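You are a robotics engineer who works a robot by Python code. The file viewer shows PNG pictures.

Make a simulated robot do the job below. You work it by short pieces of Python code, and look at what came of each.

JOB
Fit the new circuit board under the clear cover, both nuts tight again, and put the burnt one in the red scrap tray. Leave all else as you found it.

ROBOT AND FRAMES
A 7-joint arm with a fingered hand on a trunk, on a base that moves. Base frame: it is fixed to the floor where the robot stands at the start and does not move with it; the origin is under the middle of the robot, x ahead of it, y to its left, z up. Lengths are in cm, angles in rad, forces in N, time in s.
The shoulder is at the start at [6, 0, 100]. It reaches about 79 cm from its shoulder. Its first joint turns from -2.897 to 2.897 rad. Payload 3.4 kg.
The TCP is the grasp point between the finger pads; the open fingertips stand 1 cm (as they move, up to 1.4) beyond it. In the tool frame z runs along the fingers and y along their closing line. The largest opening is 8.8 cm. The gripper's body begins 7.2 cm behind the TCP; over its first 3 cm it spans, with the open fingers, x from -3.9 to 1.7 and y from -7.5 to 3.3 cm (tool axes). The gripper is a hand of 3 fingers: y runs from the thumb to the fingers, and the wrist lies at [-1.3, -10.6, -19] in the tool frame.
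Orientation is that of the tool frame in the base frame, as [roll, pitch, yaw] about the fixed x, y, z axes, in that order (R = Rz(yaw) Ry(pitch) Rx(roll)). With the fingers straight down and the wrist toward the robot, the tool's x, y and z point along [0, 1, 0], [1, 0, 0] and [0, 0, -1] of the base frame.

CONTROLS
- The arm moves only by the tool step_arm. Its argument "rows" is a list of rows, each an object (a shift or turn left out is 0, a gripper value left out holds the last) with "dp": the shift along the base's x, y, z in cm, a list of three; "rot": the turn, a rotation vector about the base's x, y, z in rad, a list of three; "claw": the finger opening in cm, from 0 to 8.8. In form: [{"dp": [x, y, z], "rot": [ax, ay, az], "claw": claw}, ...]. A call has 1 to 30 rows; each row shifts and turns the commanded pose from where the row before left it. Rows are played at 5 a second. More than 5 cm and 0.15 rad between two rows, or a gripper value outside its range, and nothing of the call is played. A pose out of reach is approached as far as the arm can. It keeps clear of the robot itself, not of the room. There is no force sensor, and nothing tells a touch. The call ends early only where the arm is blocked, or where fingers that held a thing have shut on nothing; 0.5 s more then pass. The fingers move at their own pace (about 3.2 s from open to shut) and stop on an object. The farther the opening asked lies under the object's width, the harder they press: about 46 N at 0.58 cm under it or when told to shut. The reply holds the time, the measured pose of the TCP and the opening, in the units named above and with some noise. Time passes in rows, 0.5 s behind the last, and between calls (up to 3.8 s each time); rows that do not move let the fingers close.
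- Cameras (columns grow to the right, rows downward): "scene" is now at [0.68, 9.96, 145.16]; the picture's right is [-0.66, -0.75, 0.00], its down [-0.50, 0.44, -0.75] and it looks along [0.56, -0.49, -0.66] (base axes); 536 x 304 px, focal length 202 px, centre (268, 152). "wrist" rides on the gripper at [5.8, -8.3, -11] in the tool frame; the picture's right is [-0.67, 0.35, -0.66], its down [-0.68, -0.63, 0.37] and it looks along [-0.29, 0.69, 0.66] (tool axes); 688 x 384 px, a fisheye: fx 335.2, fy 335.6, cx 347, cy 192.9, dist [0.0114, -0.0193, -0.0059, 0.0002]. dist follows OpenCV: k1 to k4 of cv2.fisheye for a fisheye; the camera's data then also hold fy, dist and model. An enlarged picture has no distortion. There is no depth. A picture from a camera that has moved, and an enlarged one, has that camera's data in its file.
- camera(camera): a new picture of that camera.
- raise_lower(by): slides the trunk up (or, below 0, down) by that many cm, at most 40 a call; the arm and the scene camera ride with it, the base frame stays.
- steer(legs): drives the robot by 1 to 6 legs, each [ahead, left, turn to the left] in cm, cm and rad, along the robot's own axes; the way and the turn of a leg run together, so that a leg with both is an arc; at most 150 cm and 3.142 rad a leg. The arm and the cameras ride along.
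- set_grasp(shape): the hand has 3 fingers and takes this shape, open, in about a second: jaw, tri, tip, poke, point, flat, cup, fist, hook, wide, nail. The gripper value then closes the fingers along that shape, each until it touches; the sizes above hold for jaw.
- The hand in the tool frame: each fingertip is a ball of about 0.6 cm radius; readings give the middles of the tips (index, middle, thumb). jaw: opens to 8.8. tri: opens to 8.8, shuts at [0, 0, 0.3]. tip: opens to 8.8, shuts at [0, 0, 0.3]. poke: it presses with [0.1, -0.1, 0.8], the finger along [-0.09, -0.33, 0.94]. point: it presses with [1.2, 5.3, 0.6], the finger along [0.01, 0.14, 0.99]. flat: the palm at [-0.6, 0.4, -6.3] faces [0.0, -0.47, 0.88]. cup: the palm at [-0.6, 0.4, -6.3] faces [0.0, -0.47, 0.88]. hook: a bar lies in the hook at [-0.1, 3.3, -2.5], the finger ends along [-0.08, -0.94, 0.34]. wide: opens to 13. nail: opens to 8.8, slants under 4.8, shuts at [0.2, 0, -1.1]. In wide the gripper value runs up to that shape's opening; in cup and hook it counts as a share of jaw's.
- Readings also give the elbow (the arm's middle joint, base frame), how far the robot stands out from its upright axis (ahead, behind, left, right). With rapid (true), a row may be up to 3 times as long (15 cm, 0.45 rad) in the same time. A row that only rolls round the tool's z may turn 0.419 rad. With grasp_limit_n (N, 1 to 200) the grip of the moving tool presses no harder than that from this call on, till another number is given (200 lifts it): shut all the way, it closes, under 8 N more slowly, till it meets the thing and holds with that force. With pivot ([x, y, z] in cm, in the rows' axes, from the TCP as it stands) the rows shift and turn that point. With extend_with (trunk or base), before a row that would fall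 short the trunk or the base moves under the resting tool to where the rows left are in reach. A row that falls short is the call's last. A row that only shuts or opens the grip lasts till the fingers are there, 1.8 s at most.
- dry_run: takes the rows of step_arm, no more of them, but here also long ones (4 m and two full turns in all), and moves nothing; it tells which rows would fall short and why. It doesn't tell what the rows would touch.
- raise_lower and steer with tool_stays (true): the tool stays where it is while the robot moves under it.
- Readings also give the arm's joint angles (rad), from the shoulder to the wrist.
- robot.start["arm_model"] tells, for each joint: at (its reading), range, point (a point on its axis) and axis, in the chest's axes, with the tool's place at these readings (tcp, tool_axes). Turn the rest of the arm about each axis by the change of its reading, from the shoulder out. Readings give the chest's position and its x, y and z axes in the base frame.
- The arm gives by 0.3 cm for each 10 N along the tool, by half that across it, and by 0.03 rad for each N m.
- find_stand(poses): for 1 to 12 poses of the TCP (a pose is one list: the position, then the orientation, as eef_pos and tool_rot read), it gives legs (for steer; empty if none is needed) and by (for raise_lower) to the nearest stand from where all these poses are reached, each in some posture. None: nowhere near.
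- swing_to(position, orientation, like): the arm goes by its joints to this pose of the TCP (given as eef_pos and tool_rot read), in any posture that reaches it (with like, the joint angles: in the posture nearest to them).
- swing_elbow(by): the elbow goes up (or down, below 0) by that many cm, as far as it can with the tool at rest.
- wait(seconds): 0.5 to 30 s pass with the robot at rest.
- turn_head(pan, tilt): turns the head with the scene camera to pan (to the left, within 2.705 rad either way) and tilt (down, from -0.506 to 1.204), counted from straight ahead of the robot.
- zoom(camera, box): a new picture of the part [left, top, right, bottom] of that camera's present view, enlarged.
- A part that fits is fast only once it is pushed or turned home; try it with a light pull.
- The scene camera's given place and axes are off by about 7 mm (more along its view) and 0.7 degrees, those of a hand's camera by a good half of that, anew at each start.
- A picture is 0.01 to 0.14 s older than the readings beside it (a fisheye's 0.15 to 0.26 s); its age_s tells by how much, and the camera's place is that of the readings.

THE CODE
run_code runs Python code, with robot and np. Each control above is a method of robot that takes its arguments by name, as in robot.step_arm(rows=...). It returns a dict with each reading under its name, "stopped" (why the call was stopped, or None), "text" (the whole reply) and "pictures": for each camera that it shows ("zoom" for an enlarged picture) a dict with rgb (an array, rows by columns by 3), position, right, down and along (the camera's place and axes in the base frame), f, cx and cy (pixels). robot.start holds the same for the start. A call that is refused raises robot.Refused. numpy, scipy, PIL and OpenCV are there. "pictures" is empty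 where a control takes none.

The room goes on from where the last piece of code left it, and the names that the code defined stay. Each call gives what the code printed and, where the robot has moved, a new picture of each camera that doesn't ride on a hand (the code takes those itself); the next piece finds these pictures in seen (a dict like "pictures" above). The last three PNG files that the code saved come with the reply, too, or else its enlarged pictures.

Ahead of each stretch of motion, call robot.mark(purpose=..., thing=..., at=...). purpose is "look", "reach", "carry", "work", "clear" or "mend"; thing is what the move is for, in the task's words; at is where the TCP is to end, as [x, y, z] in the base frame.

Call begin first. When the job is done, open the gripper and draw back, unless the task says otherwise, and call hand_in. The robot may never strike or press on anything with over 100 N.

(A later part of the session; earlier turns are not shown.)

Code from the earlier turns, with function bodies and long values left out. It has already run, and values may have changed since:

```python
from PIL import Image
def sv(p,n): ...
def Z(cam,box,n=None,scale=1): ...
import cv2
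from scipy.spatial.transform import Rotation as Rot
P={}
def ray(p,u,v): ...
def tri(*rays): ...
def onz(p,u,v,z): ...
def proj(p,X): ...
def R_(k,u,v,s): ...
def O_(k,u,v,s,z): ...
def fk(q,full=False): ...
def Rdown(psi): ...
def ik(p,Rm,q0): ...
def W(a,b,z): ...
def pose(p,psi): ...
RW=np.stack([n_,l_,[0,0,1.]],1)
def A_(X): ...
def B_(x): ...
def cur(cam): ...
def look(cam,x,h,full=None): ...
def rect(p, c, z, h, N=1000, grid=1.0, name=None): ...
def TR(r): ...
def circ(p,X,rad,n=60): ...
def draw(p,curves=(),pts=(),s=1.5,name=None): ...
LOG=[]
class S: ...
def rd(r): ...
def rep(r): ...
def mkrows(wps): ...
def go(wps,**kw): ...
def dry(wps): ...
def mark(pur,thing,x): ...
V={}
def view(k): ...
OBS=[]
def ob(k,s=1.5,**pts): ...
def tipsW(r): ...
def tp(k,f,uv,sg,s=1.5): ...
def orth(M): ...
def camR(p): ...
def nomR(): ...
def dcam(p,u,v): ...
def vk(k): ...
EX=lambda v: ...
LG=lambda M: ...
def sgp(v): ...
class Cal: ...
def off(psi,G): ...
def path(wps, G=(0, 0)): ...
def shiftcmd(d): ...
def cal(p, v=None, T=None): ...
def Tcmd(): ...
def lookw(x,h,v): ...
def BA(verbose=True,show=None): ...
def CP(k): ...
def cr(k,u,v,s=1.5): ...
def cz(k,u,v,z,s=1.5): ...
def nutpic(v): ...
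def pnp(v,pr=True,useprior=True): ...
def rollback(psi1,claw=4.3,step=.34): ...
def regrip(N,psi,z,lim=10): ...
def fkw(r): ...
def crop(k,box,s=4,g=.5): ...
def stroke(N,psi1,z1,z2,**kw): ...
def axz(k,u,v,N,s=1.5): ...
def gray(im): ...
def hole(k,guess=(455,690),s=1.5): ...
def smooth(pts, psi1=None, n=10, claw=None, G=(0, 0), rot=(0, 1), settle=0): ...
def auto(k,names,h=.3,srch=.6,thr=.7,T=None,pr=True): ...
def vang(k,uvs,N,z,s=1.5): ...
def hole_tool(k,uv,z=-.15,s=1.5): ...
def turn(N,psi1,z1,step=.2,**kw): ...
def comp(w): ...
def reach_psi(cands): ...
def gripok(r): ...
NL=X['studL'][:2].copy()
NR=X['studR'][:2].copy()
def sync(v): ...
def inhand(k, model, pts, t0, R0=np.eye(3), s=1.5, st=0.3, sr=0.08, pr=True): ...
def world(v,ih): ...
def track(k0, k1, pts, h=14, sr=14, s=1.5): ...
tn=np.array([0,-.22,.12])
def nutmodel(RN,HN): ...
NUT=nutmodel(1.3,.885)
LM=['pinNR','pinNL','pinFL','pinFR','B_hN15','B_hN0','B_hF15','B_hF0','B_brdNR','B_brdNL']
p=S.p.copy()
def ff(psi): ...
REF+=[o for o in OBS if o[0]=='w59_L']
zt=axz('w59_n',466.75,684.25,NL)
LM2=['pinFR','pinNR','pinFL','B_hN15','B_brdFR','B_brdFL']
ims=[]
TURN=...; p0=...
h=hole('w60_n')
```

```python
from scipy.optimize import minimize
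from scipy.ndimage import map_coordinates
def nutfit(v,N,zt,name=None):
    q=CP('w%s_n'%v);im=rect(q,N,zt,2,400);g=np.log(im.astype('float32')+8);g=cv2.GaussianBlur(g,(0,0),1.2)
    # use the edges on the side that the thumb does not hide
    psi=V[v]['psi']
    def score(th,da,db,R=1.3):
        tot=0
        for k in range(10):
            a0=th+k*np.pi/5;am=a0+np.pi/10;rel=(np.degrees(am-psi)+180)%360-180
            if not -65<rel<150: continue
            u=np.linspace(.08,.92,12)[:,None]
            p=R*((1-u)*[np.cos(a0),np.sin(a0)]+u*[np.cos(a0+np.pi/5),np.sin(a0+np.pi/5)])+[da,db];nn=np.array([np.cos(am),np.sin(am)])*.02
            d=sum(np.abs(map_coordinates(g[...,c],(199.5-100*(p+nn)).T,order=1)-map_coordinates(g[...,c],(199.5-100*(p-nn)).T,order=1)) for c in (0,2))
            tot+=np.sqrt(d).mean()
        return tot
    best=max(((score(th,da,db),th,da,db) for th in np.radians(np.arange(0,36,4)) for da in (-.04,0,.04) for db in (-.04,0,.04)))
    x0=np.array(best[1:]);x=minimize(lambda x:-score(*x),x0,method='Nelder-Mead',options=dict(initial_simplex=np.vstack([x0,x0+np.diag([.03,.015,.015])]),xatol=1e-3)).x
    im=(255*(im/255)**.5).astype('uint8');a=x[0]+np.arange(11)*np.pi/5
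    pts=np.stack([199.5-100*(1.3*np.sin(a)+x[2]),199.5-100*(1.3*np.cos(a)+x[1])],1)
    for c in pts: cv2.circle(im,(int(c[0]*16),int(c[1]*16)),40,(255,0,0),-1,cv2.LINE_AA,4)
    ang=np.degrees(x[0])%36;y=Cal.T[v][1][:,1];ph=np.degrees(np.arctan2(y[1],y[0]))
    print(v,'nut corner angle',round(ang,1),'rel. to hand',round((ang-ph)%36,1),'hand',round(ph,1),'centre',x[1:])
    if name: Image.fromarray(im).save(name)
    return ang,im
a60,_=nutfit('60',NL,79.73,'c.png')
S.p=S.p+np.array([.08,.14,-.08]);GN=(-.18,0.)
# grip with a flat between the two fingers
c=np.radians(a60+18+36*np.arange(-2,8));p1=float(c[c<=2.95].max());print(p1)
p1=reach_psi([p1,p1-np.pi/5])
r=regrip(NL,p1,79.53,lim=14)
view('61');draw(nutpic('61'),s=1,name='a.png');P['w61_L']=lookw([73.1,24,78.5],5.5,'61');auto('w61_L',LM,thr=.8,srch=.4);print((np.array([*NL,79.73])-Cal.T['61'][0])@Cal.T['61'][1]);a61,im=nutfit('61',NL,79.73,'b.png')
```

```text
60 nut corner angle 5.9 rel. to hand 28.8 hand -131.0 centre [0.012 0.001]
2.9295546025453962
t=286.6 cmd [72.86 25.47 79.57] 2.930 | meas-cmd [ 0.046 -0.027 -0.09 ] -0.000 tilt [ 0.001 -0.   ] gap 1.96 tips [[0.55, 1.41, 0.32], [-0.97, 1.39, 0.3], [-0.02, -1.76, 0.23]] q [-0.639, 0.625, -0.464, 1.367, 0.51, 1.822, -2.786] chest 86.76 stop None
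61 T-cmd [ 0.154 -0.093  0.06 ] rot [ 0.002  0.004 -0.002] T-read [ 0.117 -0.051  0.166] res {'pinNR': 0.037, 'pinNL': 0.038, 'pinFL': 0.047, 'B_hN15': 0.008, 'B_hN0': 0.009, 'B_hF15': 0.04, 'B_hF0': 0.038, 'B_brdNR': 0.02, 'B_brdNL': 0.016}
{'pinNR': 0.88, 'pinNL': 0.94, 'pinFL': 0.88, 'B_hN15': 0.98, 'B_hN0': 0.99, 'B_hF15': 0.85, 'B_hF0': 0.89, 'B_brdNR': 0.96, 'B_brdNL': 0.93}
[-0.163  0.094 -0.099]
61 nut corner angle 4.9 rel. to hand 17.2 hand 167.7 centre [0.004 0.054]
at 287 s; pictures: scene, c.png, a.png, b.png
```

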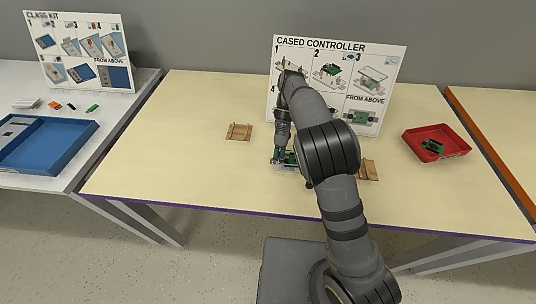

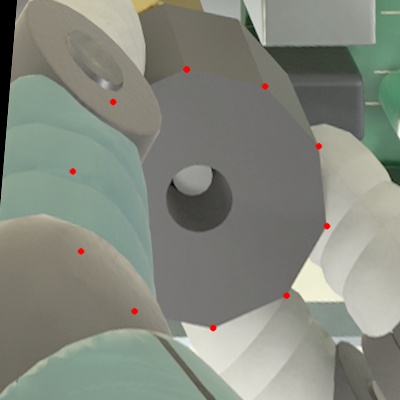

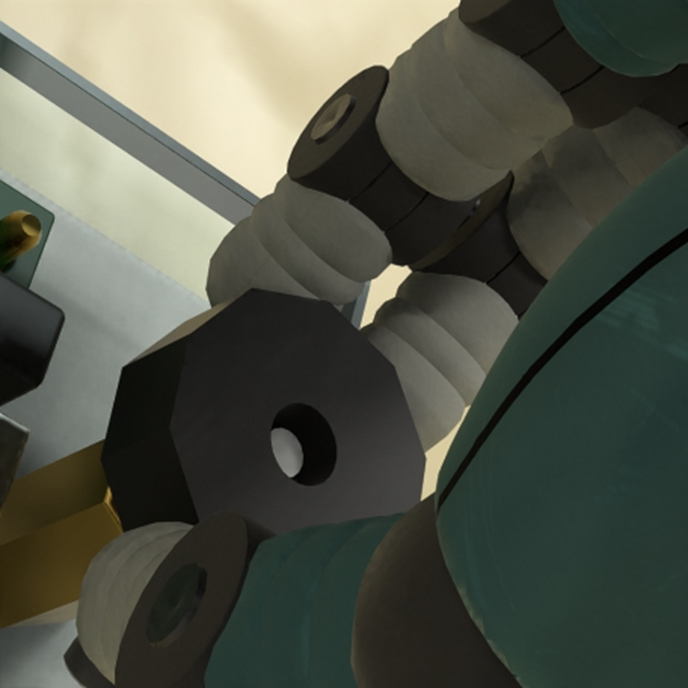

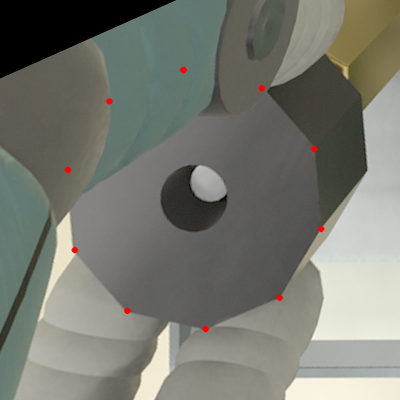

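```python
def nutfit(v,N,zt,name=None,wide=.05,pr=True):
    q=CP('w%s_n'%v);im=rect(q,N,zt,2,400);g=np.log(im.astype('float32')+8);g=cv2.GaussianBlur(g,(0,0),1.2)
    psi=V[v]['psi'];u=np.linspace(.08,.92,12)[None,:,None]
    def score(th,da,db,R=1.3):
        a0=th+np.arange(10)*np.pi/5;am=a0+np.pi/10;rel=(np.degrees(am-psi)+180)%360-180;m=(rel>-66)&(rel<=150);a0=a0[m];am=am[m]
        cs=lambda a:np.stack([np.cos(a),np.sin(a)],1)[:,None,:]
        p=R*((1-u)*cs(a0)+u*cs(a0+np.pi/5))+[da,db];nn=cs(am)*.02
        d=sum(np.abs(map_coordinates(g[...,c],(199.5-100*(p+nn)).reshape(-1,2).T,order=1)-map_coordinates(g[...,c],(199.5-100*(p-nn)).reshape(-1,2).T,order=1)) for c in (0,2))
        return np.sqrt(d).mean()
    gr=np.arange(-wide,wide+.01,.05)
    best=max(((score(th,da,db),th,da,db) for th in np.radians(np.arange(0,36,4)) for da in gr for db in gr))
    x0=np.array(best[1:]);x=minimize(lambda x:-score(*x),x0,method='Nelder-Mead',options=dict(initial_simplex=np.vstack([x0,x0+np.diag([.03,.015,.015])]),xatol=1e-3,fatol=1e-6)).x
    # depth of the stud's top under the nut's top
    gm=g.mean(2);cam=A_(q['position']);e=cam[:2]-N;k=np.linalg.norm(e)/(cam[2]-zt);e/=np.linalg.norm(e);ae=np.arctan2(e[1],e[0])
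    def ring(c,R,a):
        d=np.stack([np.cos(a),np.sin(a)],1);return (map_coordinates(gm,(199.5-100*(c+d*(R+.02))).T,order=1)-map_coordinates(gm,(199.5-100*(c+d*(R-.02))).T,order=1)).mean()
    aa=ae+np.pi+np.linspace(-2,2,40);nm=lambda f,c:minimize(f,c,method='Nelder-Mead',options=dict(initial_simplex=np.vstack([c,c+.015*np.eye(2)]),xatol=5e-4,fatol=1e-7)).x
    ch=nm(lambda c:-ring(c,.33,aa),x[1:]);ds=np.arange(.05,.45,.002);ab=ae+np.pi+np.linspace(-1.1,1.1,30)
    dep=ds[np.argmin([ring(ch+e*d,.205,ab) for d in ds])]/k
    im=(255*(im/255)**.5).astype('uint8');a=x[0]+np.arange(11)*np.pi/5
    pts=np.stack([199.5-100*(1.3*np.sin(a)+x[2]),199.5-100*(1.3*np.cos(a)+x[1])],1)
    for c in pts: cv2.circle(im,(int(c[0]*16),int(c[1]*16)),40,(255,0,0),-1,cv2.LINE_AA,4)
    ang=np.degrees(x[0])%36;y=Cal.T[v][1][:,1];ph=np.degrees(np.arctan2(y[1],y[0]))
    if pr: print(v,'corner',round(ang,1),'rel',round((ang-ph)%36,1),'hand',round(ph,1),'centre',x[1:],'stud depth',round(dep,3))
    if name: Image.fromarray(im).save(name)
    return ang,im,(ang-ph)%36,dep
def Tread(v):
    t,Rm=TR(V[v]['r']);return A_(t),RW.T@Rm
for v,N in (('22',NL),('24',NL),('25',NL),('26',NL),('27',NL),('6',NR),('7',NR),('9',NR),('60',NL),('61',NL)):
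    if v not in Cal.T: Cal.T[v]=Tread(v)
    nutfit(v,N,79.68,wide=.3)
def tstep(N,psi1,z,v,step=.2,**kw):
    n=int(np.ceil(abs(psi1-S.psi)/step))
    r=go(comp(path([([*N,z],psi1,None,n)],GN))+[(None,None,None,1)],rapid=step>.15,**kw)
    view(v);nutpic(v);Cal.T[v]=Tread(v)
    return nutfit(v,N,79.66,wide=.35)
TURN+=S.psi+.75
o=tstep(NL,-.75,79.5,'62');Image.fromarray(o[1]).save('b.png');draw(P['w62_n'],s=1,name='a.png');print(TURN/2/np.pi)
```

```text
22 corner 1.0 rel 30.5 hand -137.6 centre [0.039 0.077] stud depth 0.195
24 corner 25.8 rel 11.1 hand -129.3 centre [0.167 0.08 ] stud depth 0.192
25 corner 27.7 rel 17.8 hand -134.1 centre [0.053 0.043] stud depth 0.192
26 corner 25.3 rel 13.8 hand 11.5 centre [0.035 0.031] stud depth 0.236
27 corner 35.5 rel 28.6 hand -137.2 centre [0.09  0.056] stud depth 0.274
6 corner 22.9 rel 15.2 hand -100.3 centre [ 0.005 -0.005] stud depth 0.203
7 corner 6.1 rel 33.3 hand 8.7 centre [ 0.011 -0.026] stud depth 0.228
9 corner 2.7 rel 0.4 hand 146.3 centre [-0.048  0.06 ] stud depth 0.263
60 corner 5.5 rel 28.5 hand -131.0 centre [-0.035 -0.017] stud depth 0.274
61 corner 4.8 rel 17.1 hand 167.7 centre [-0.033  0.081] stud depth 0.272
t=290.9 cmd [73.057 25.681 79.5  ] -0.750 | meas-cmd [ 0.156  0.16  -0.22 ] 0.002 tilt [-0.001  0.006] gap 1.87 tips [[0.54, 1.35, 0.35], [-0.97, 1.43, 0.25], [0.04, -1.5, 0.2]] q [-0.375, 0.119, 0.354, 2.032, -0.792, 1.082, 1.897] chest 86.76 stop None
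62 corner 20.5 rel 27.3 hand -42.8 centre [0.011 0.252] stud depth 0.208
3.8960421196830564
at 291 s; pictures: scene, b.png, a.png
```

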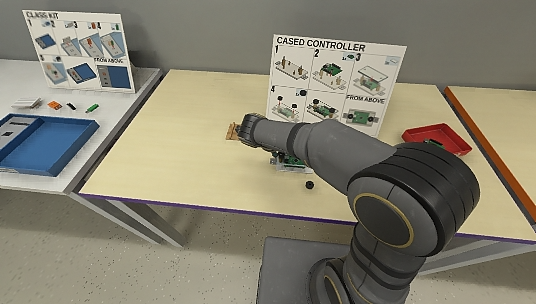

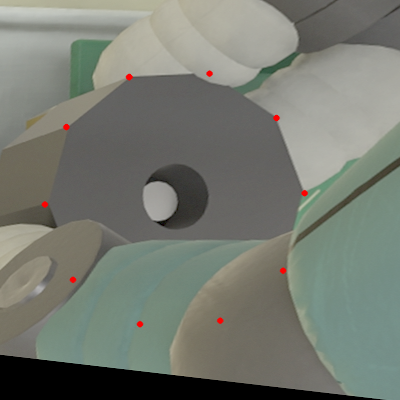

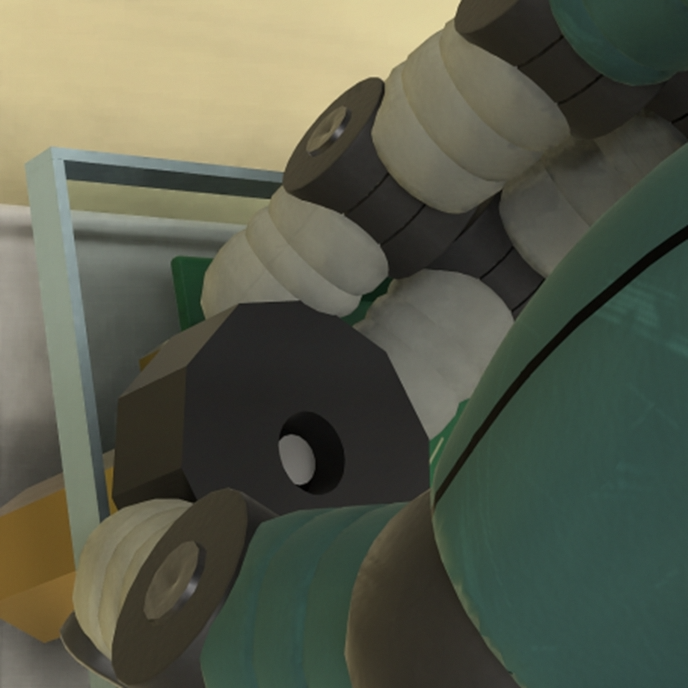

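```python
def snug(N,z,v0,prev,pmin,step=.3,lim=20,nmax=6):
    ims=[];n=0
    while S.psi-step>=pmin-1e-6 and n<nmax:
        v=str(v0+n);n+=1
        o=tstep(N,S.psi-step,z,v,step=.15+1e-9,grasp_limit_n=lim)
        slip=(o[2]-prev[2]+9)%36-9;print('   slip',round(slip,1),'of',round(np.degrees(step),1));prev=o;ims.append(P['w%s_n'%v]['rgb'][170:,30:530])
        if slip>.6*np.degrees(step) or not gripok(S.r): break
    Image.fromarray(np.hstack(ims).astype('uint8')).resize((400*len(ims),414)).save('a.png')
    return o
o=snug(NL,79.55,63,o,-2.35,step=.29,lim=18)
```

```text
t=291.7 cmd [73.082 25.649 79.553] -1.040 | meas-cmd [ 0.213  0.01  -0.043] -0.001 tilt [0.002 0.002] gap 1.76 tips [[0.56, 1.15, 0.32], [-0.97, 1.43, 0.25], [0.0, -1.58, 0.25]] q [-0.408, 0.232, 0.344, 1.892, -0.738, 1.29, 2.107] chest 86.95 stop None
63 corner 7.1 rel 30.7 hand -59.6 centre [ 0.066 -0.109] stud depth 0.21
   slip 3.4 of 16.6
t=292.5 cmd [73.091 25.613 79.574] -1.330 | meas-cmd [ 0.296  0.028 -0.244] 0.004 tilt [-0.002  0.002] gap 1.75 tips [[0.56, 1.15, 0.32], [-0.97, 1.43, 0.25], [0.0, -1.58, 0.25]] q [-0.433, 0.337, 0.314, 1.752, -0.66, 1.459, 2.288] chest 86.95 stop None
64 corner 28.1 rel 32.1 hand -76.0 centre [0.124 0.139] stud depth 0.197
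   slip 1.4 of 16.6
t=293.3 cmd [73.085 25.573 79.594] -1.620 | meas-cmd [ 0.273 -0.051 -0.134] -0.003 tilt [-0.    -0.003] gap 1.77 tips [[0.56, 1.15, 0.32], [-0.97, 1.43, 0.25], [0.0, -1.58, 0.25]] q [-0.449, 0.435, 0.274, 1.611, -0.559, 1.609, 2.477] chest 86.96 stop None
65 corner 11.0 rel 32.0 hand -93.0 centre [0.068 0.001] stud depth 0.204
   slip -0.1 of 16.6
t=294.2 cmd [73.065 25.535 79.615] -1.910 | meas-cmd [ 0.318 -0.132 -0.295] 0.001 tilt [ 0.002 -0.   ] gap 1.77 tips [[0.56, 1.15, 0.32], [-0.97, 1.43, 0.25], [0.0, -1.58, 0.25]] q [-0.449, 0.511, 0.23, 1.492, -0.436, 1.721, 2.658] chest 86.95 stop None
66 corner 31.3 rel 32.7 hand -109.4 centre [0.271 0.098] stud depth 0.192
   slip 0.7 of 16.6
t=294.9 cmd [73.03  25.501 79.636] -2.200 | meas-cmd [ 0.203 -0.156 -0.176] 0.006 tilt [ 0.001 -0.002] gap 1.77 tips [[0.56, 1.15, 0.32], [-0.97, 1.43, 0.25], [0.0, -1.58, 0.25]] q [-0.436, 0.576, 0.185, 1.388, -0.3, 1.806, 2.847] chest 86.95 stop None
67 corner 15.4 rel 33.1 hand -125.7 centre [0.059 0.005] stud depth 0.193
   slip 0.4 of 16.6
at 295 s; pictures: scene, a.png
```

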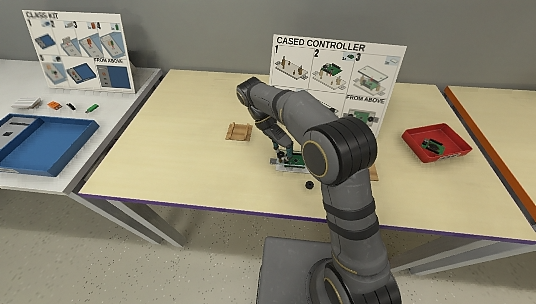

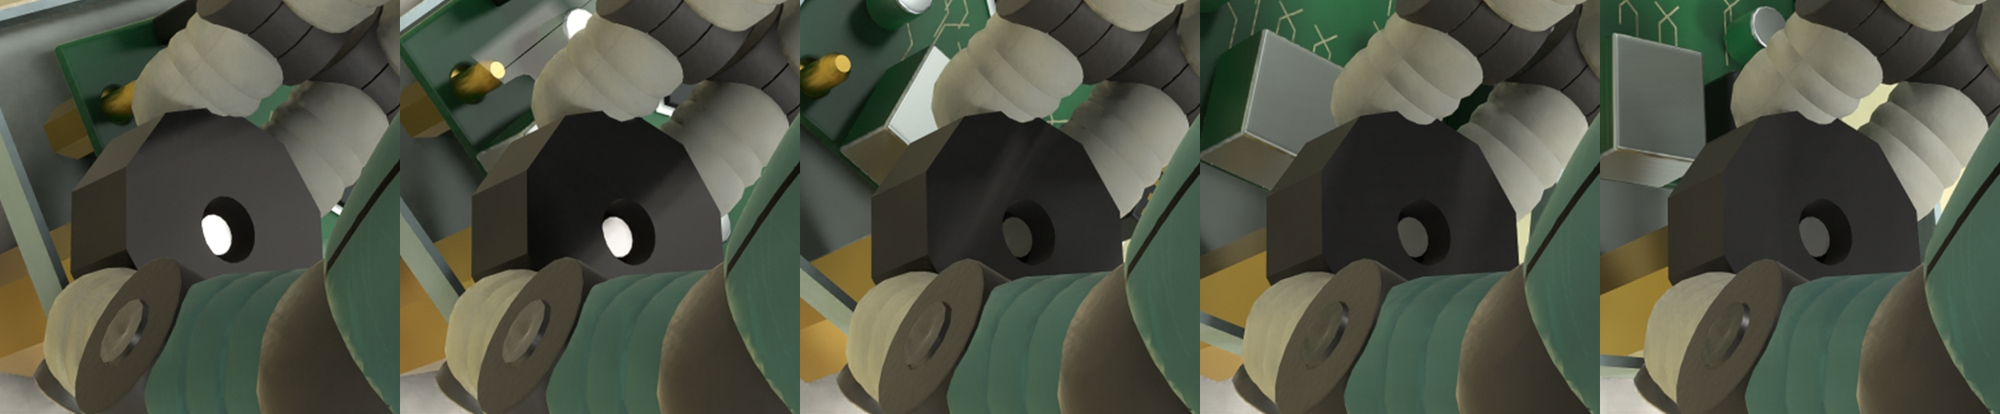

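```python
S.p=S.p+np.array([.12,0,-.06]);GN=(-.22,0.)
r=regrip(NL,-.918,79.52,lim=18)
view('68');nutpic('68');Cal.T['68']=Tread('68');o=nutfit('68',NL,79.66,wide=.35);draw(P['w68_n'],s=1,name='b.png')
if gripok(r): o=snug(NL,79.52,69,o,-2.35,step=.29,lim=18)
```

```text
t=299.6 cmd [73.105 25.687 79.52 ] -0.918 | meas-cmd [-0.031 -0.233 -0.13 ] 0.000 tilt [ 0.001 -0.005] gap 1.77 tips [[0.58, 1.38, 0.32], [-0.94, 1.16, 0.2], [0.03, -1.66, 0.17]] q [-0.44, 0.178, 0.304, 1.962, -0.761, 1.204, 2.018] chest 86.94 stop None
68 corner 15.0 rel 31.6 hand -52.6 centre [0.095 0.018] stud depth 0.188
t=300.4 cmd [73.126 25.643 79.535] -1.208 | meas-cmd [-0.023 -0.155 -0.125] 0.004 tilt [ 0.002 -0.007] gap 1.73 tips [[0.58, 1.38, 0.32], [-0.95, 1.19, 0.31], [-0.23, -1.64, 0.16]] q [-0.466, 0.286, 0.283, 1.82, -0.688, 1.389, 2.208] chest 86.94 stop None
69 corner 5.9 rel 2.9 hand -69.0 centre [0.104 0.042] stud depth 0.184
   slip 7.3 of 16.6
t=301.2 cmd [73.129 25.593 79.556] -1.498 | meas-cmd [ 0.012 -0.037 -0.156] 0.006 tilt [ 0.001 -0.001] gap 1.69 tips [[0.49, 1.43, 0.38], [-0.95, 1.19, 0.31], [-0.23, -1.64, 0.16]] q [-0.482, 0.382, 0.25, 1.682, -0.59, 1.541, 2.386] chest 86.93 stop None
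70 corner 28.1 rel 5.6 hand -85.5 centre [0.2   0.149] stud depth 0.182
   slip 2.7 of 16.6
t=302.0 cmd [73.114 25.542 79.576] -1.788 | meas-cmd [ 0.022 -0.031 -0.186] 0.006 tilt [-0.    -0.006] gap 1.6 tips [[0.64, 1.3, 0.35], [-0.95, 1.19, 0.31], [-0.34, -1.68, 0.17]] q [-0.485, 0.473, 0.208, 1.548, -0.476, 1.672, 2.569] chest 86.94 stop None
71 corner 15.6 rel 9.7 hand -102.1 centre [0.241 0.13 ] stud depth 0.176
   slip 4.1 of 16.6
at 302 s; pictures: scene, b.png, a.png
```

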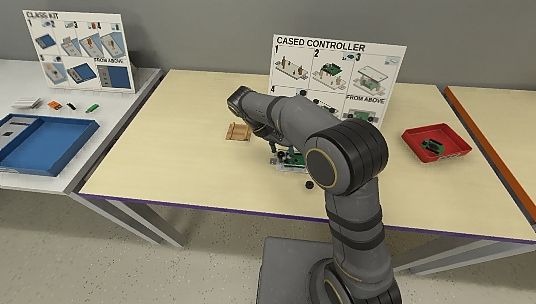

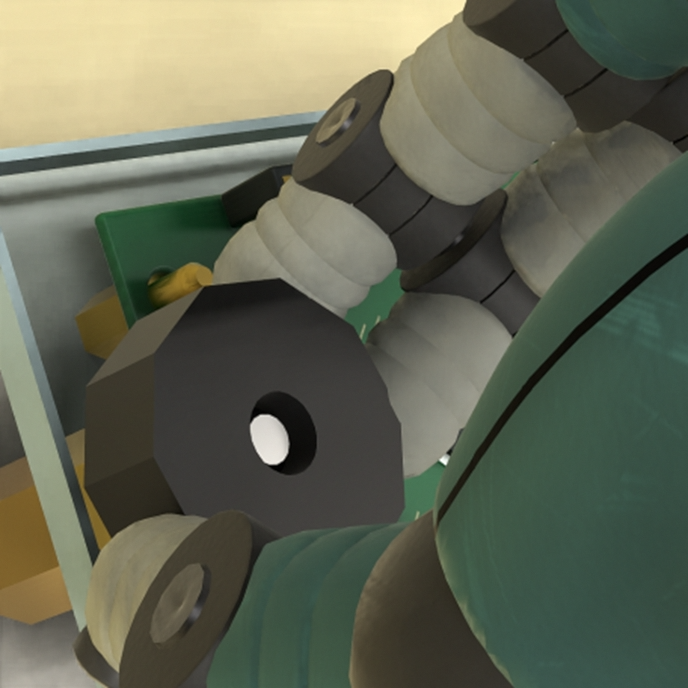

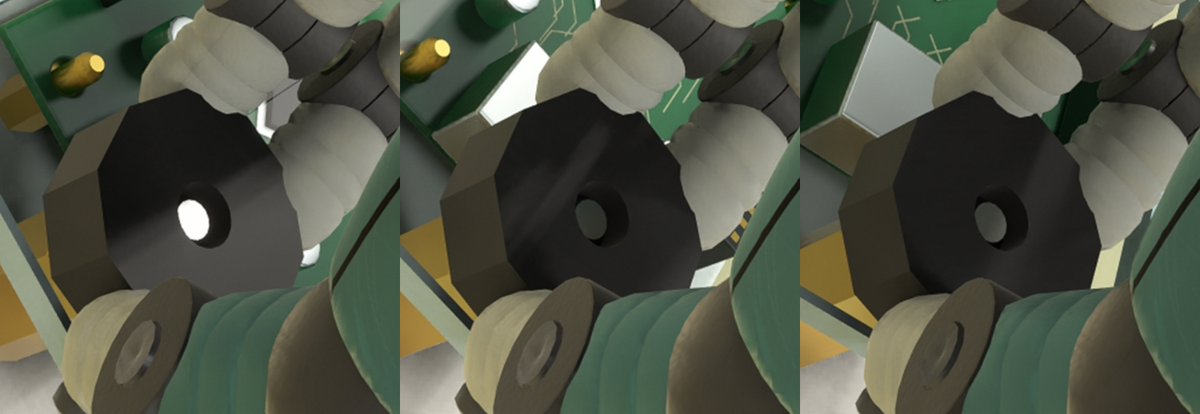

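```python
o=snug(NL,79.52,72,o,-2.4,step=.29,lim=20,nmax=1)
P['w72_L']=lookw([73,23,78.5],5.5,'72');auto('w72_L',LM2,thr=.8);o=nutfit('72',NL,79.65,wide=.1)
```

```text
t=302.8 cmd [73.082 25.495 79.597] -2.078 | meas-cmd [-0.141  0.025 -0.157] 0.008 tilt [ 0.    -0.005] gap 1.51 tips [[0.47, 1.33, 0.29], [-0.9, 1.2, 0.36], [-0.34, -1.68, 0.17]] q [-0.476, 0.546, 0.164, 1.431, -0.346, 1.772, 2.752] chest 86.94 stop None
72 corner 3.7 rel 14.3 hand -118.6 centre [0.092 0.132] stud depth 0.177
   slip 4.6 of 16.6
72 T-cmd [-0.099 -0.008 -0.004] rot [-0.003  0.001  0.032] T-read [ 0.08  -0.043  0.077] res {'pinFR': 0.001, 'pinNR': 0.031, 'pinFL': 0.007, 'B_hN15': 0.012, 'B_brdFR': 0.021}
{'pinFR': 0.9, 'pinNR': 0.93, 'pinFL': 0.97, 'B_hN15': 0.99, 'B_brdFR': 0.99, 'B_brdFL': 0.74}
72 corner 6.7 rel 15.9 hand -117.3 centre [0.014 0.005] stud depth 0.186
at 303 s; pictures: scene, a.png
```

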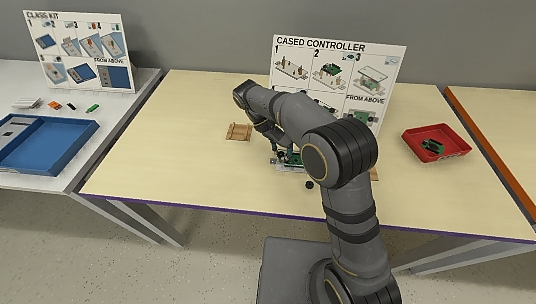

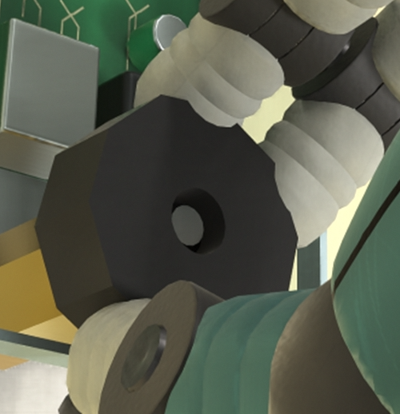

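```python
Cal.T['72']=Tread('72');o=nutfit('72',NL,79.66,wide=.35)
o=snug(NL,79.52,73,o,-2.4,step=.29,lim=20,nmax=1)
P['w73_L']=lookw([73,23,78.5],5.5,'73');auto('w73_L',LM2,thr=.8);o=nutfit('73',NL,79.65,wide=.1)
auto('w22_L',['pinFR','pinNR','brdFR','hN15'],thr=.8);nutfit('22',NL,79.65,wide=.1)
def holeimg(v,N,c=(0,0)): return (255*(rect(CP('w%s_n'%v),np.array(N)+c,79.65,.55,500)/255)**.4).astype('uint8')
Image.fromarray(np.hstack([holeimg('22',NL),holeimg('73',NL)])).save('b.png')
```

```text
72 corner 3.7 rel 14.3 hand -118.6 centre [0.092 0.132] stud depth 0.177
t=303.6 cmd [73.033 25.457 79.618] -2.368 | meas-cmd [-0.082  0.036 -0.138] 0.011 tilt [-0.003 -0.002] gap 1.49 tips [[0.55, 1.2, 0.3], [-0.9, 1.2, 0.36], [-0.34, -1.68, 0.17]] q [-0.454, 0.597, 0.12, 1.349, -0.197, 1.838, 2.948] chest 86.94 stop None
73 corner 27.6 rel 18.7 hand -135.0 centre [0.156 0.055] stud depth 0.177
   slip 4.4 of 16.6
73 T-cmd [-0.111  0.025 -0.022] rot [-0.001  0.003  0.039] T-read [-0.018 -0.016  0.104] res {'pinFR': 0.009, 'pinNR': 0.018, 'pinFL': 0.016, 'B_hN15': 0.018, 'B_brdFR': 0.011, 'B_brdFL': 0.013}
{'pinFR': 0.99, 'pinNR': 0.99, 'pinFL': 0.99, 'B_hN15': 1.0, 'B_brdFR': 1.0, 'B_brdFL': 0.93}
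73 corner 30.5 rel 19.9 hand -133.5 centre [0.02  0.005] stud depth 0.182
22 T-cmd [-0.077 -0.263 -0.06 ] rot [0.    0.001 0.01 ] T-read [-0.145  0.085 -0.035] res {'pinFR': 0.013, 'pinNR': 0.029, 'brdFR': 0.015, 'hN15': 0.027}
{'pinFR': 0.96, 'pinNR': 0.97, 'brdFR': 0.93, 'hN15': 0.99}
22 corner 1.3 rel 30.2 hand -137.0 centre [-0.016  0.005] stud depth 0.196
at 304 s; pictures: scene, a.png, b.png
```

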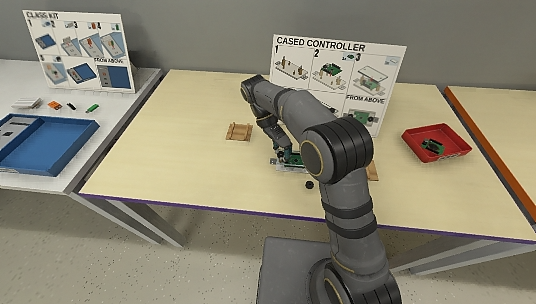

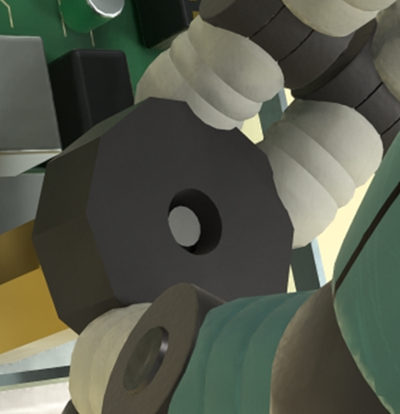

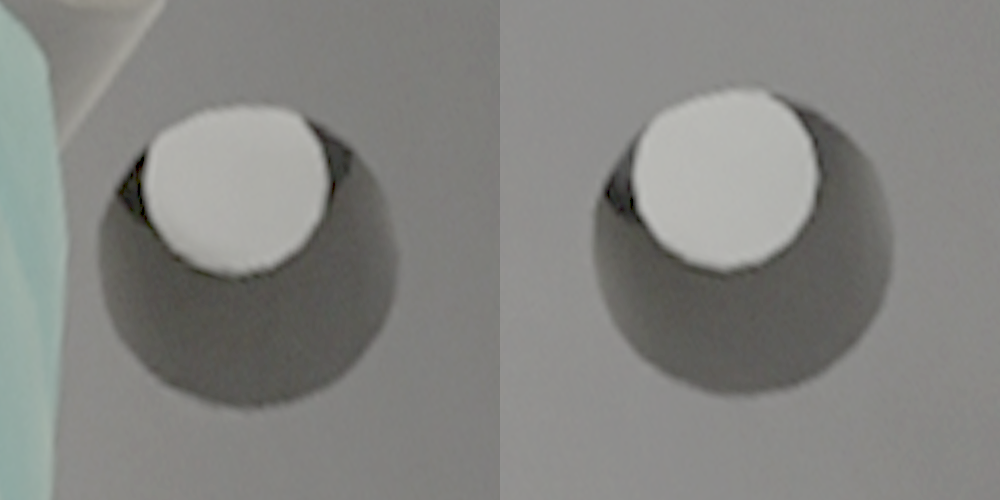

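```python
for l in LOG[-13:]:
    r=l['r'];p,Rm=fkw(r);print(r['clock'],round(l['psi'],2),p-l['cmd'],LG(Rm@Rdown(l['psi']).T),r['fingertips'])
go([(None,None,4.3,1)])
view('74');draw(nutpic('74'),s=1,name='a.png');P['w74_L']=lookw([73,23,78.5],5.5,'74');auto('w74_L',LM2,thr=.8);o=nutfit('74',NL,79.65,wide=.1)
p,Rm=fkw(S.r);print(p-S.p,LG(Rm@Rdown(S.psi).T));draw(P['w74_L'],name='b.png');
```

```text
286.6 2.93 [ 0.187 -0.088 -0.166] [0.001 0.001 0.001] [[0.55, 1.41, 0.32], [-0.97, 1.39, 0.3], [-0.02, -1.76, 0.23]]
290.9 -0.75 [ 0.256  0.004 -0.221] [0.005 0.    0.002] [[0.54, 1.35, 0.35], [-0.97, 1.43, 0.25], [0.04, -1.5, 0.2]]
291.7 -1.04 [0.248 0.126 0.002] [ 0.004 -0.002 -0.003] [[0.56, 1.15, 0.32], [-0.97, 1.43, 0.25], [0.0, -1.58, 0.25]]
292.5 -1.33 [ 0.314  0.088 -0.043] [ 0.002 -0.001  0.005] [[0.56, 1.15, 0.32], [-0.97, 1.43, 0.25], [0.0, -1.58, 0.25]]
293.3 -1.62 [ 0.299  0.013 -0.046] [-0.003 -0.003 -0.002] [[0.56, 1.15, 0.32], [-0.97, 1.43, 0.25], [0.0, -1.58, 0.25]]
294.2 -1.91 [ 0.206 -0.021 -0.086] [-0.001 -0.001  0.002] [[0.56, 1.15, 0.32], [-0.97, 1.43, 0.25], [0.0, -1.58, 0.25]]
294.9 -2.2 [ 0.221 -0.054 -0.126] [-0.002  0.     0.006] [[0.56, 1.15, 0.32], [-0.97, 1.43, 0.25], [0.0, -1.58, 0.25]]
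299.6 -0.92 [-0.014 -0.121 -0.053] [-0.004 -0.001  0.001] [[0.58, 1.38, 0.32], [-0.94, 1.16, 0.2], [0.03, -1.66, 0.17]]
300.4 -1.21 [ 0.012 -0.069  0.013] [-0.006 -0.001  0.003] [[0.58, 1.38, 0.32], [-0.95, 1.19, 0.31], [-0.23, -1.64, 0.16]]
301.2 -1.5 [-0.054  0.047  0.027] [-0.001 -0.     0.008] [[0.49, 1.43, 0.38], [-0.95, 1.19, 0.31], [-0.23, -1.64, 0.16]]
302.0 -1.79 [-0.059  0.033 -0.025] [-0.005  0.001  0.005] [[0.64, 1.3, 0.35], [-0.95, 1.19, 0.31], [-0.34, -1.68, 0.17]]
302.8 -2.08 [-0.034  0.079  0.02 ] [-0.004  0.     0.01 ] [[0.47, 1.33, 0.29], [-0.9, 1.2, 0.36], [-0.34, -1.68, 0.17]]
303.6 -2.37 [-0.087  0.107 -0.046] [-0.003  0.004  0.011] [[0.55, 1.2, 0.3], [-0.9, 1.2, 0.36], [-0.34, -1.68, 0.17]]
t=305.0 cmd [73.033 25.457 79.618] -2.368 | meas-cmd [-0.121 -0.001 -0.038] 0.003 tilt [ 0.    -0.003] gap 4.19 tips [[0.53, 2.7, 0.39], [-1.01, 2.69, 0.3], [-0.07, -2.79, 0.2]] q [-0.452, 0.597, 0.119, 1.346, -0.192, 1.84, 2.953] chest 86.94 stop None
74 T-cmd [-0.101 -0.001  0.009] rot [-0.002  0.001  0.002] T-read [-0.012 -0.037  0.054] res {'pinFR': 0.008, 'pinNR': 0.012, 'pinFL': 0.013, 'B_hN15': 0.017, 'B_brdFR': 0.008, 'B_brdFL': 0.015}
{'pinFR': 1.0, 'pinNR': 0.99, 'pinFL': 0.99, 'B_hN15': 1.0, 'B_brdFR': 1.0, 'B_brdFL': 0.9}
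74 corner 29.6 rel 21.2 hand -135.5 centre [0.003 0.023] stud depth 0.194
[-0.069  0.094  0.025] [-0.001  0.003  0.002]
at 305 s; pictures: scene, a.png, b.png
```

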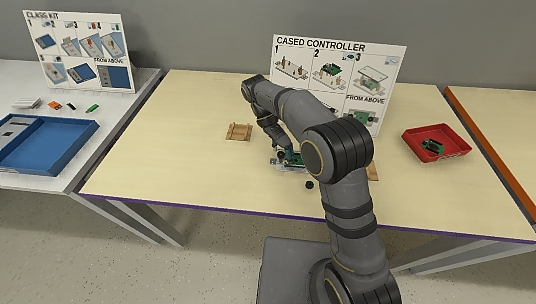

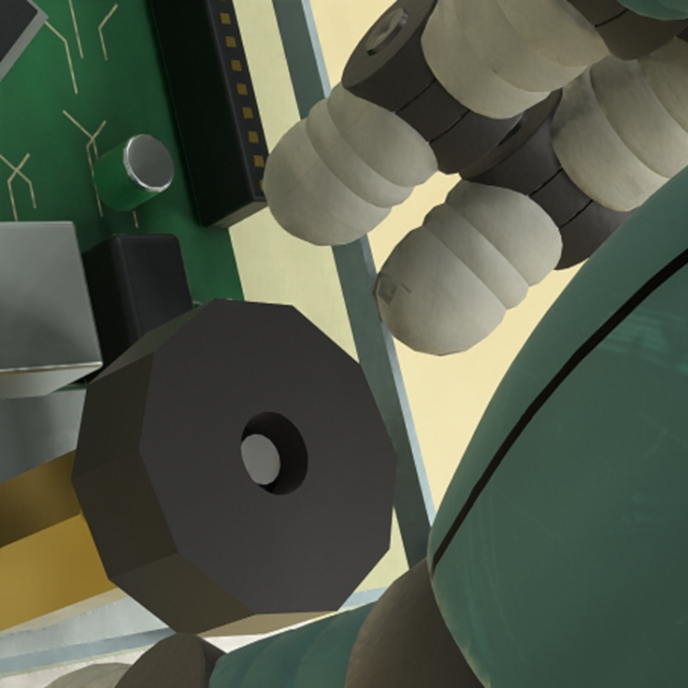

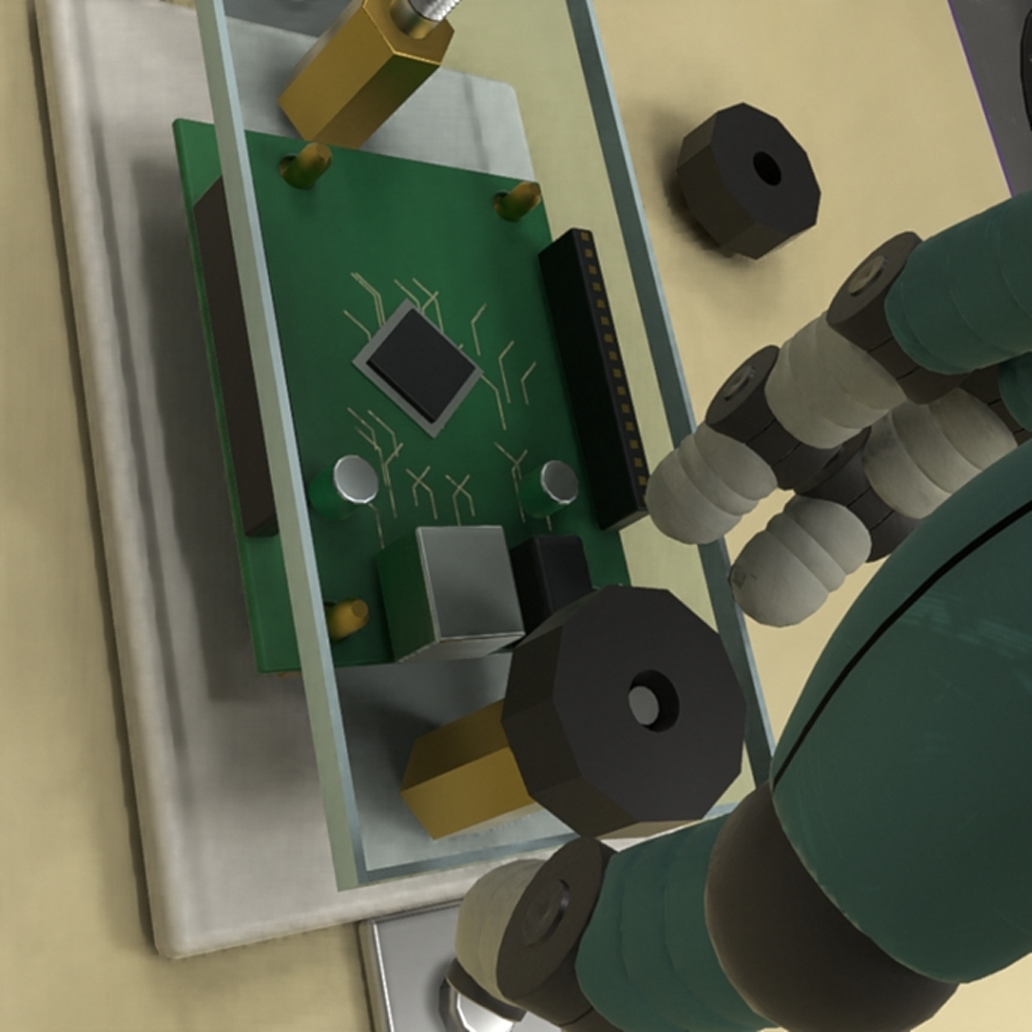

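```python
S.p=S.p+np.array([-.12,.0,.06]);GN=(-.17,0.)
def gripok(r):
    f=np.array(r['fingertips']);return (not r['stopped']) and r['finger_gap']>1.2 and abs(f[2,0])<.5 and .25<f[0,0]<.85
r=regrip(NL,-.827,79.5,lim=24)
view('75');nutpic('75');Cal.T['75']=Tread('75');o=nutfit('75',NL,79.66,wide=.35);draw(P['w75_n'],s=1,name='b.png')
if gripok(r): o=snug(NL,79.5,76,o,-2.35,step=.29,lim=28,nmax=2)
```

```text
t=308.8 cmd [73.057 25.667 79.5  ] -0.827 | meas-cmd [ 0.203 -0.032  0.   ] -0.001 tilt [-0.004 -0.003] gap 1.35 tips [[0.84, 1.08, 0.31], [-0.9, 1.25, 0.27], [0.09, -1.67, 0.27]] q [-0.475, 0.147, 0.257, 1.993, -0.766, 1.14, 1.941] chest 86.93 stop None
75 corner 31.2 rel 6.6 hand -47.4 centre [0.145 0.075] stud depth 0.175
t=309.7 cmd [73.076 25.635 79.508] -1.117 | meas-cmd [ 0.279  0.004 -0.098] 0.003 tilt [ 0.004 -0.001] gap 1.17 tips [[0.77, 0.91, 0.33], [-1.0, 1.38, 0.4], [-0.38, -1.57, 0.19]] q [-0.501, 0.257, 0.243, 1.854, -0.703, 1.326, 2.14] chest 86.77 stop None
76 corner 28.8 rel 20.6 hand -63.8 centre [0.04  0.047] stud depth 0.173
   slip 14.0 of 16.6
at 310 s; pictures: scene, b.png, a.png
```

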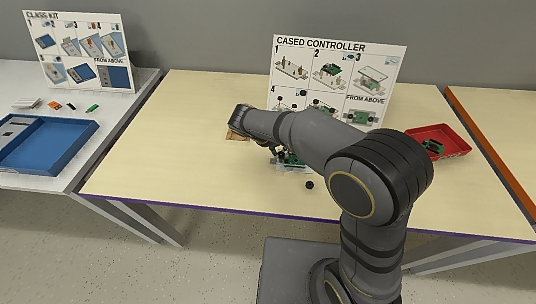

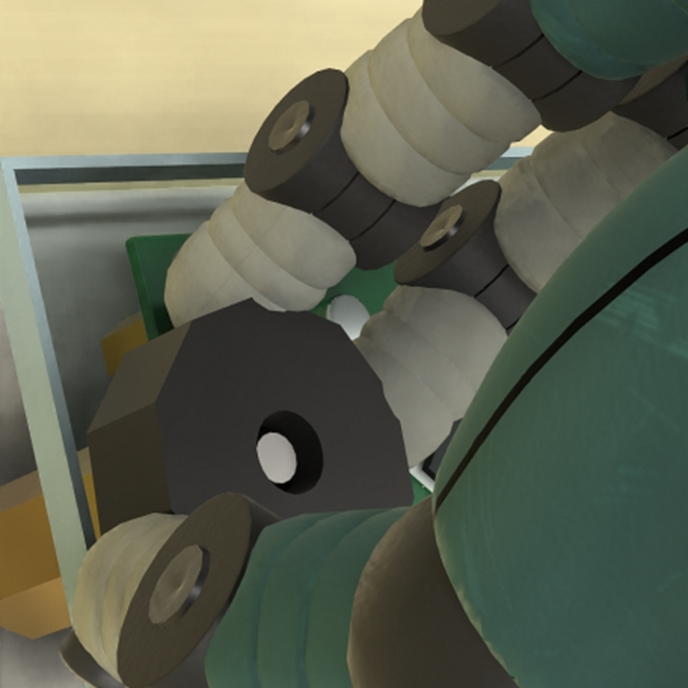

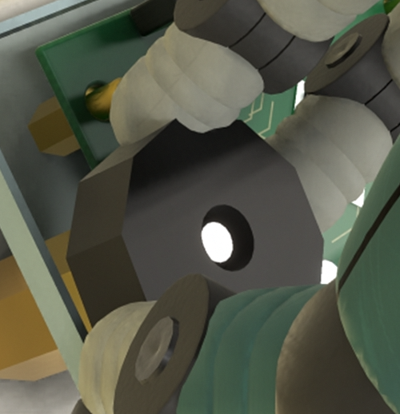

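```python
o=snug(NL,79.5,77,o,-2.35,step=.29,lim=28,nmax=1)
p,Rm=fkw(S.r);print(p-S.p,LG(Rm@Rdown(S.psi).T))
```

```text
t=310.9 cmd [73.081 25.601 79.529] -1.407 | meas-cmd [ 0.438  0.059 -0.119] 0.005 tilt [ 0.001 -0.006] gap 1.16 tips [[0.8, 0.8, 0.25], [-0.92, 1.51, 0.45], [-0.6, -1.58, 0.1]] q [-0.518, 0.363, 0.211, 1.707, -0.614, 1.492, 2.318] chest 86.77 stop None
77 corner 28.7 rel 1.1 hand -80.3 centre [0.141 0.08 ] stud depth 0.174
   slip 16.5 of 16.6
[ 0.468  0.044 -0.166] [-0.004 -0.002  0.005]
at 311 s; pictures: scene, a.png
```

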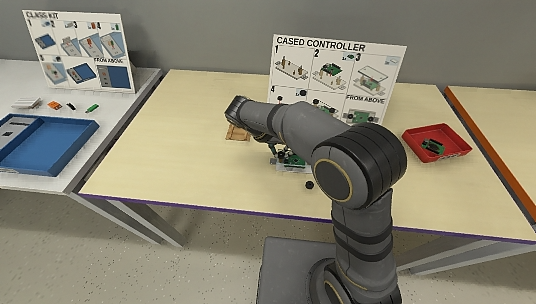

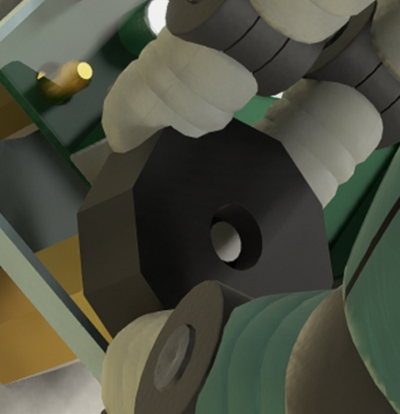

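```python
mark('clear','left nut',S.p+[0,0,2.5])
go([(None,None,4.0,1)],grasp_limit_n=10)
view('78');nutpic('78');Cal.T['78']=Tread('78');nutfit('78',NL,79.66,wide=.35);draw(P['w78_n'],s=1,name='b.png')
x=cz('w74_L',767,168,76.31);TR_=x[:2];print(x,vang('w74_L',[(744,102),(778,113),(808,150),(821,194),(815,226)],TR_,76.31))
mark('reach','right nut',[*TR_,76.2]);GN=(-.22,0.)
w=smooth([[*NL,82],[72,22,83],[68,17.5,82.3],[*TR_,79],[*TR_,76.4]],1.85,21,G=GN,rot=(.12,.85),settle=2)
dry(w);go(w,rapid=True)
view('79');draw(nutpic('79'),name='a.png');h=hole('w79_n');print(h);print(fkw(S.r)[0]-S.p)
```

```text
t=312.5 cmd [73.081 25.601 79.529] -1.407 | meas-cmd [ 0.122 -0.01  -0.269] -0.001 tilt [-0.003 -0.007] gap 4.08 tips [[0.55, 2.65, 0.44], [-0.95, 2.59, 0.34], [0.05, -2.74, 0.23]] q [-0.518, 0.361, 0.211, 1.71, -0.607, 1.496, 2.321] chest 86.83 stop None
78 corner 29.3 rel 2.0 hand -80.7 centre [0.148 0.182] stud depth 0.189
[64.871 15.982 76.31 ] [(1.3, -12.1), (1.43, -11.4), (1.38, -10.6), (1.3, -13.3), (1.32, -13.6)]
every row is in reach
fingertips at the last pose, as now bent (base frame): [[65.8, -5.9, 75.9], [67.2, -6.2, 76.0], [65.8, -11.4, 76.1]]
t=317.2 cmd [64.66  15.921 76.4  ] 1.850 | meas-cmd [ 0.085 -0.145 -0.09 ] 0.000 tilt [ 0.005 -0.002] gap 4.02 tips [[0.48, 2.62, 0.35], [-0.95, 2.59, 0.34], [0.05, -2.74, 0.23]] q [-1.642, -0.97, -1.447, 2.239, -0.356, 1.096, -1.398] chest 86.95 stop None
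((475.75, 634.75), 0.92)
[ 0.199 -0.318 -0.014]
at 317 s; pictures: scene, b.png, a.png
```

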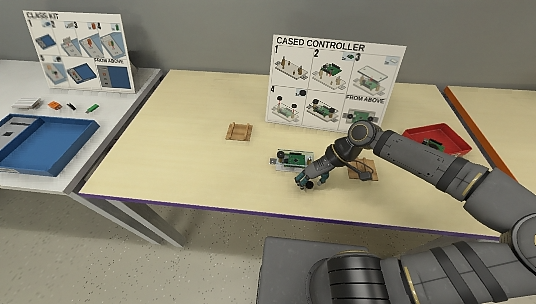

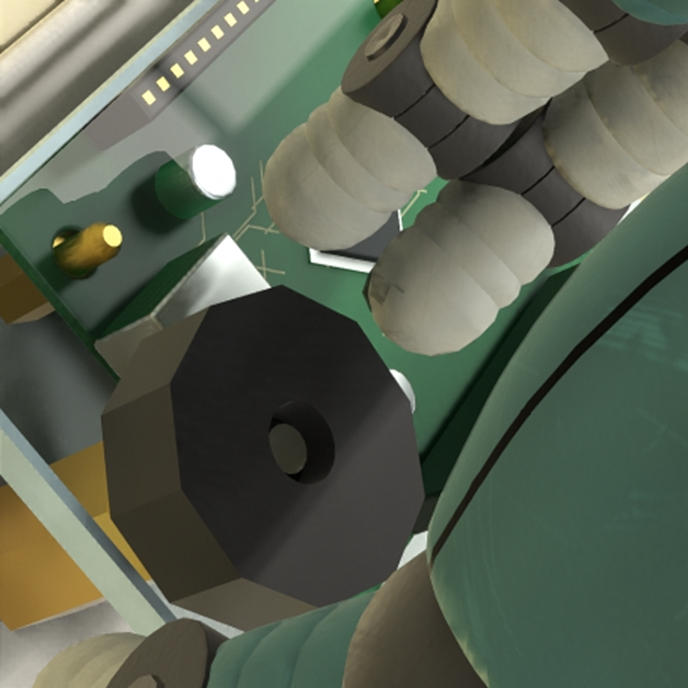

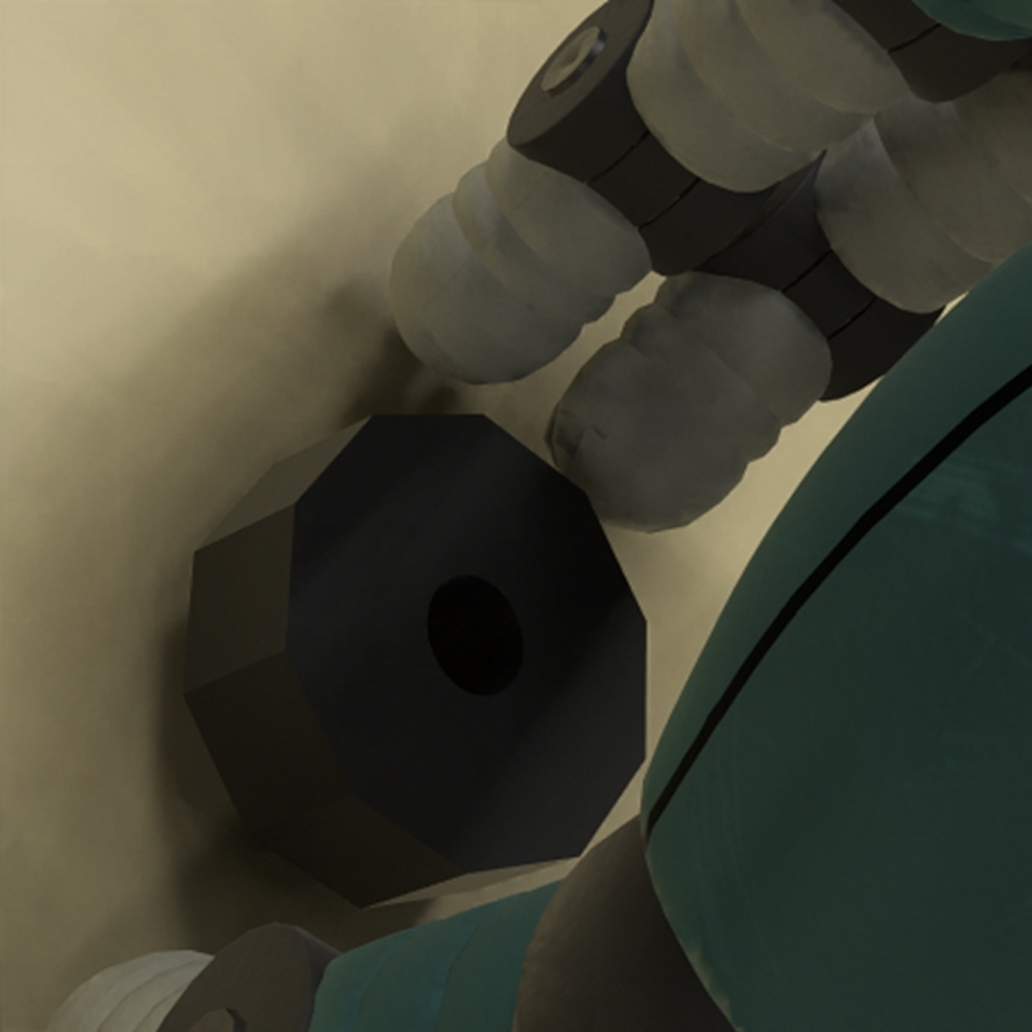

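```python
N79=dict(c=(476,635),t1=(484,415),t2=(373,415),t3=(294,504),t4=(286,652),t5=(352,797),t6=(466,873),t7=(581,856),t8=(646,757),t9=(647,621),t0=(586,494),b3=(195,552),b4=(184,694),b6=(362,907))
ih=inhand('w79_n',NUT,N79,tn,sr=.1)
dw=Rot.from_rotvec([0,0,S.psi]).apply(ih[0]-np.array([0,-.27,.12]));print(dw)
assert abs(dw).max()<.5
dw[2]=max(dw[2],-.14)
go([(S.p+dw,None,3.3,1),(None,None,0,1)],grasp_limit_n=10)
view('80');nutpic('80');print(hole('w80_n'))
if gripok(S.r):
    mark('carry','right nut',[*NR,79.9])
    w=smooth([S.p+off(S.psi,GN)+[0,0,2.5],[67.5,16.1,81.7],[71.5,16.2,82.4],[NR[0]-.12,NR[1]+.1,81.8],[NR[0]-.12,NR[1]+.1,81.1]],2.65,15,G=GN,rot=(.15,.75),settle=3)
    dry(w+[(None,-2.4,None,10)]);go(w)
    view('81');draw(nutpic('81'),name='b.png');print(hole('w81_n'))
    P['w81_R']=lookw([73.1,17.5,78.5],6,'81');draw(P['w81_R'],name='c.png')
```

```text
in hand [ 0.4   -0.293  0.009] rot [ 0.004 -0.007  0.153] sd [0.031 0.02  0.041 0.007 0.007 0.004] res [0.002 0.007 0.006 0.002 0.008 0.005 0.01  0.008 0.008 0.001 0.01  0.01  0.005 0.007]
[-0.088  0.391 -0.111]
t=319.0 cmd [64.571 16.312 76.289] 1.850 | meas-cmd [ 0.069 -0.266 -0.149] 0.000 tilt [ 0.005 -0.002] gap 1.82 tips [[0.5, 1.16, 0.32], [-0.87, 1.5, 0.29], [-0.01, -1.57, 0.25]] q [-1.651, -0.965, -1.447, 2.244, -0.356, 1.084, -1.389] chest 86.94 stop None
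((478.75, 714.25), 0.91)
every row is in reach
fingertips at the last pose, as now bent (base frame): [[72.8, -12.4, 80.7], [72.0, -11.2, 80.7], [75.2, -10.9, 80.8]]
t=322.7 cmd [72.798 16.109 81.1  ] 2.650 | meas-cmd [ 0.012 -0.102 -0.19 ] -0.004 tilt [-0.001  0.001] gap 1.64 tips [[0.66, 1.08, 0.43], [-0.85, 1.31, 0.39], [0.11, -1.65, 0.22]] q [-2.309, -1.093, -1.606, 1.532, -0.482, 1.787, -1.89] chest 86.94 stop None
((471.25, 706.75), 0.96)
at 323 s; pictures: scene, b.png, c.png
```

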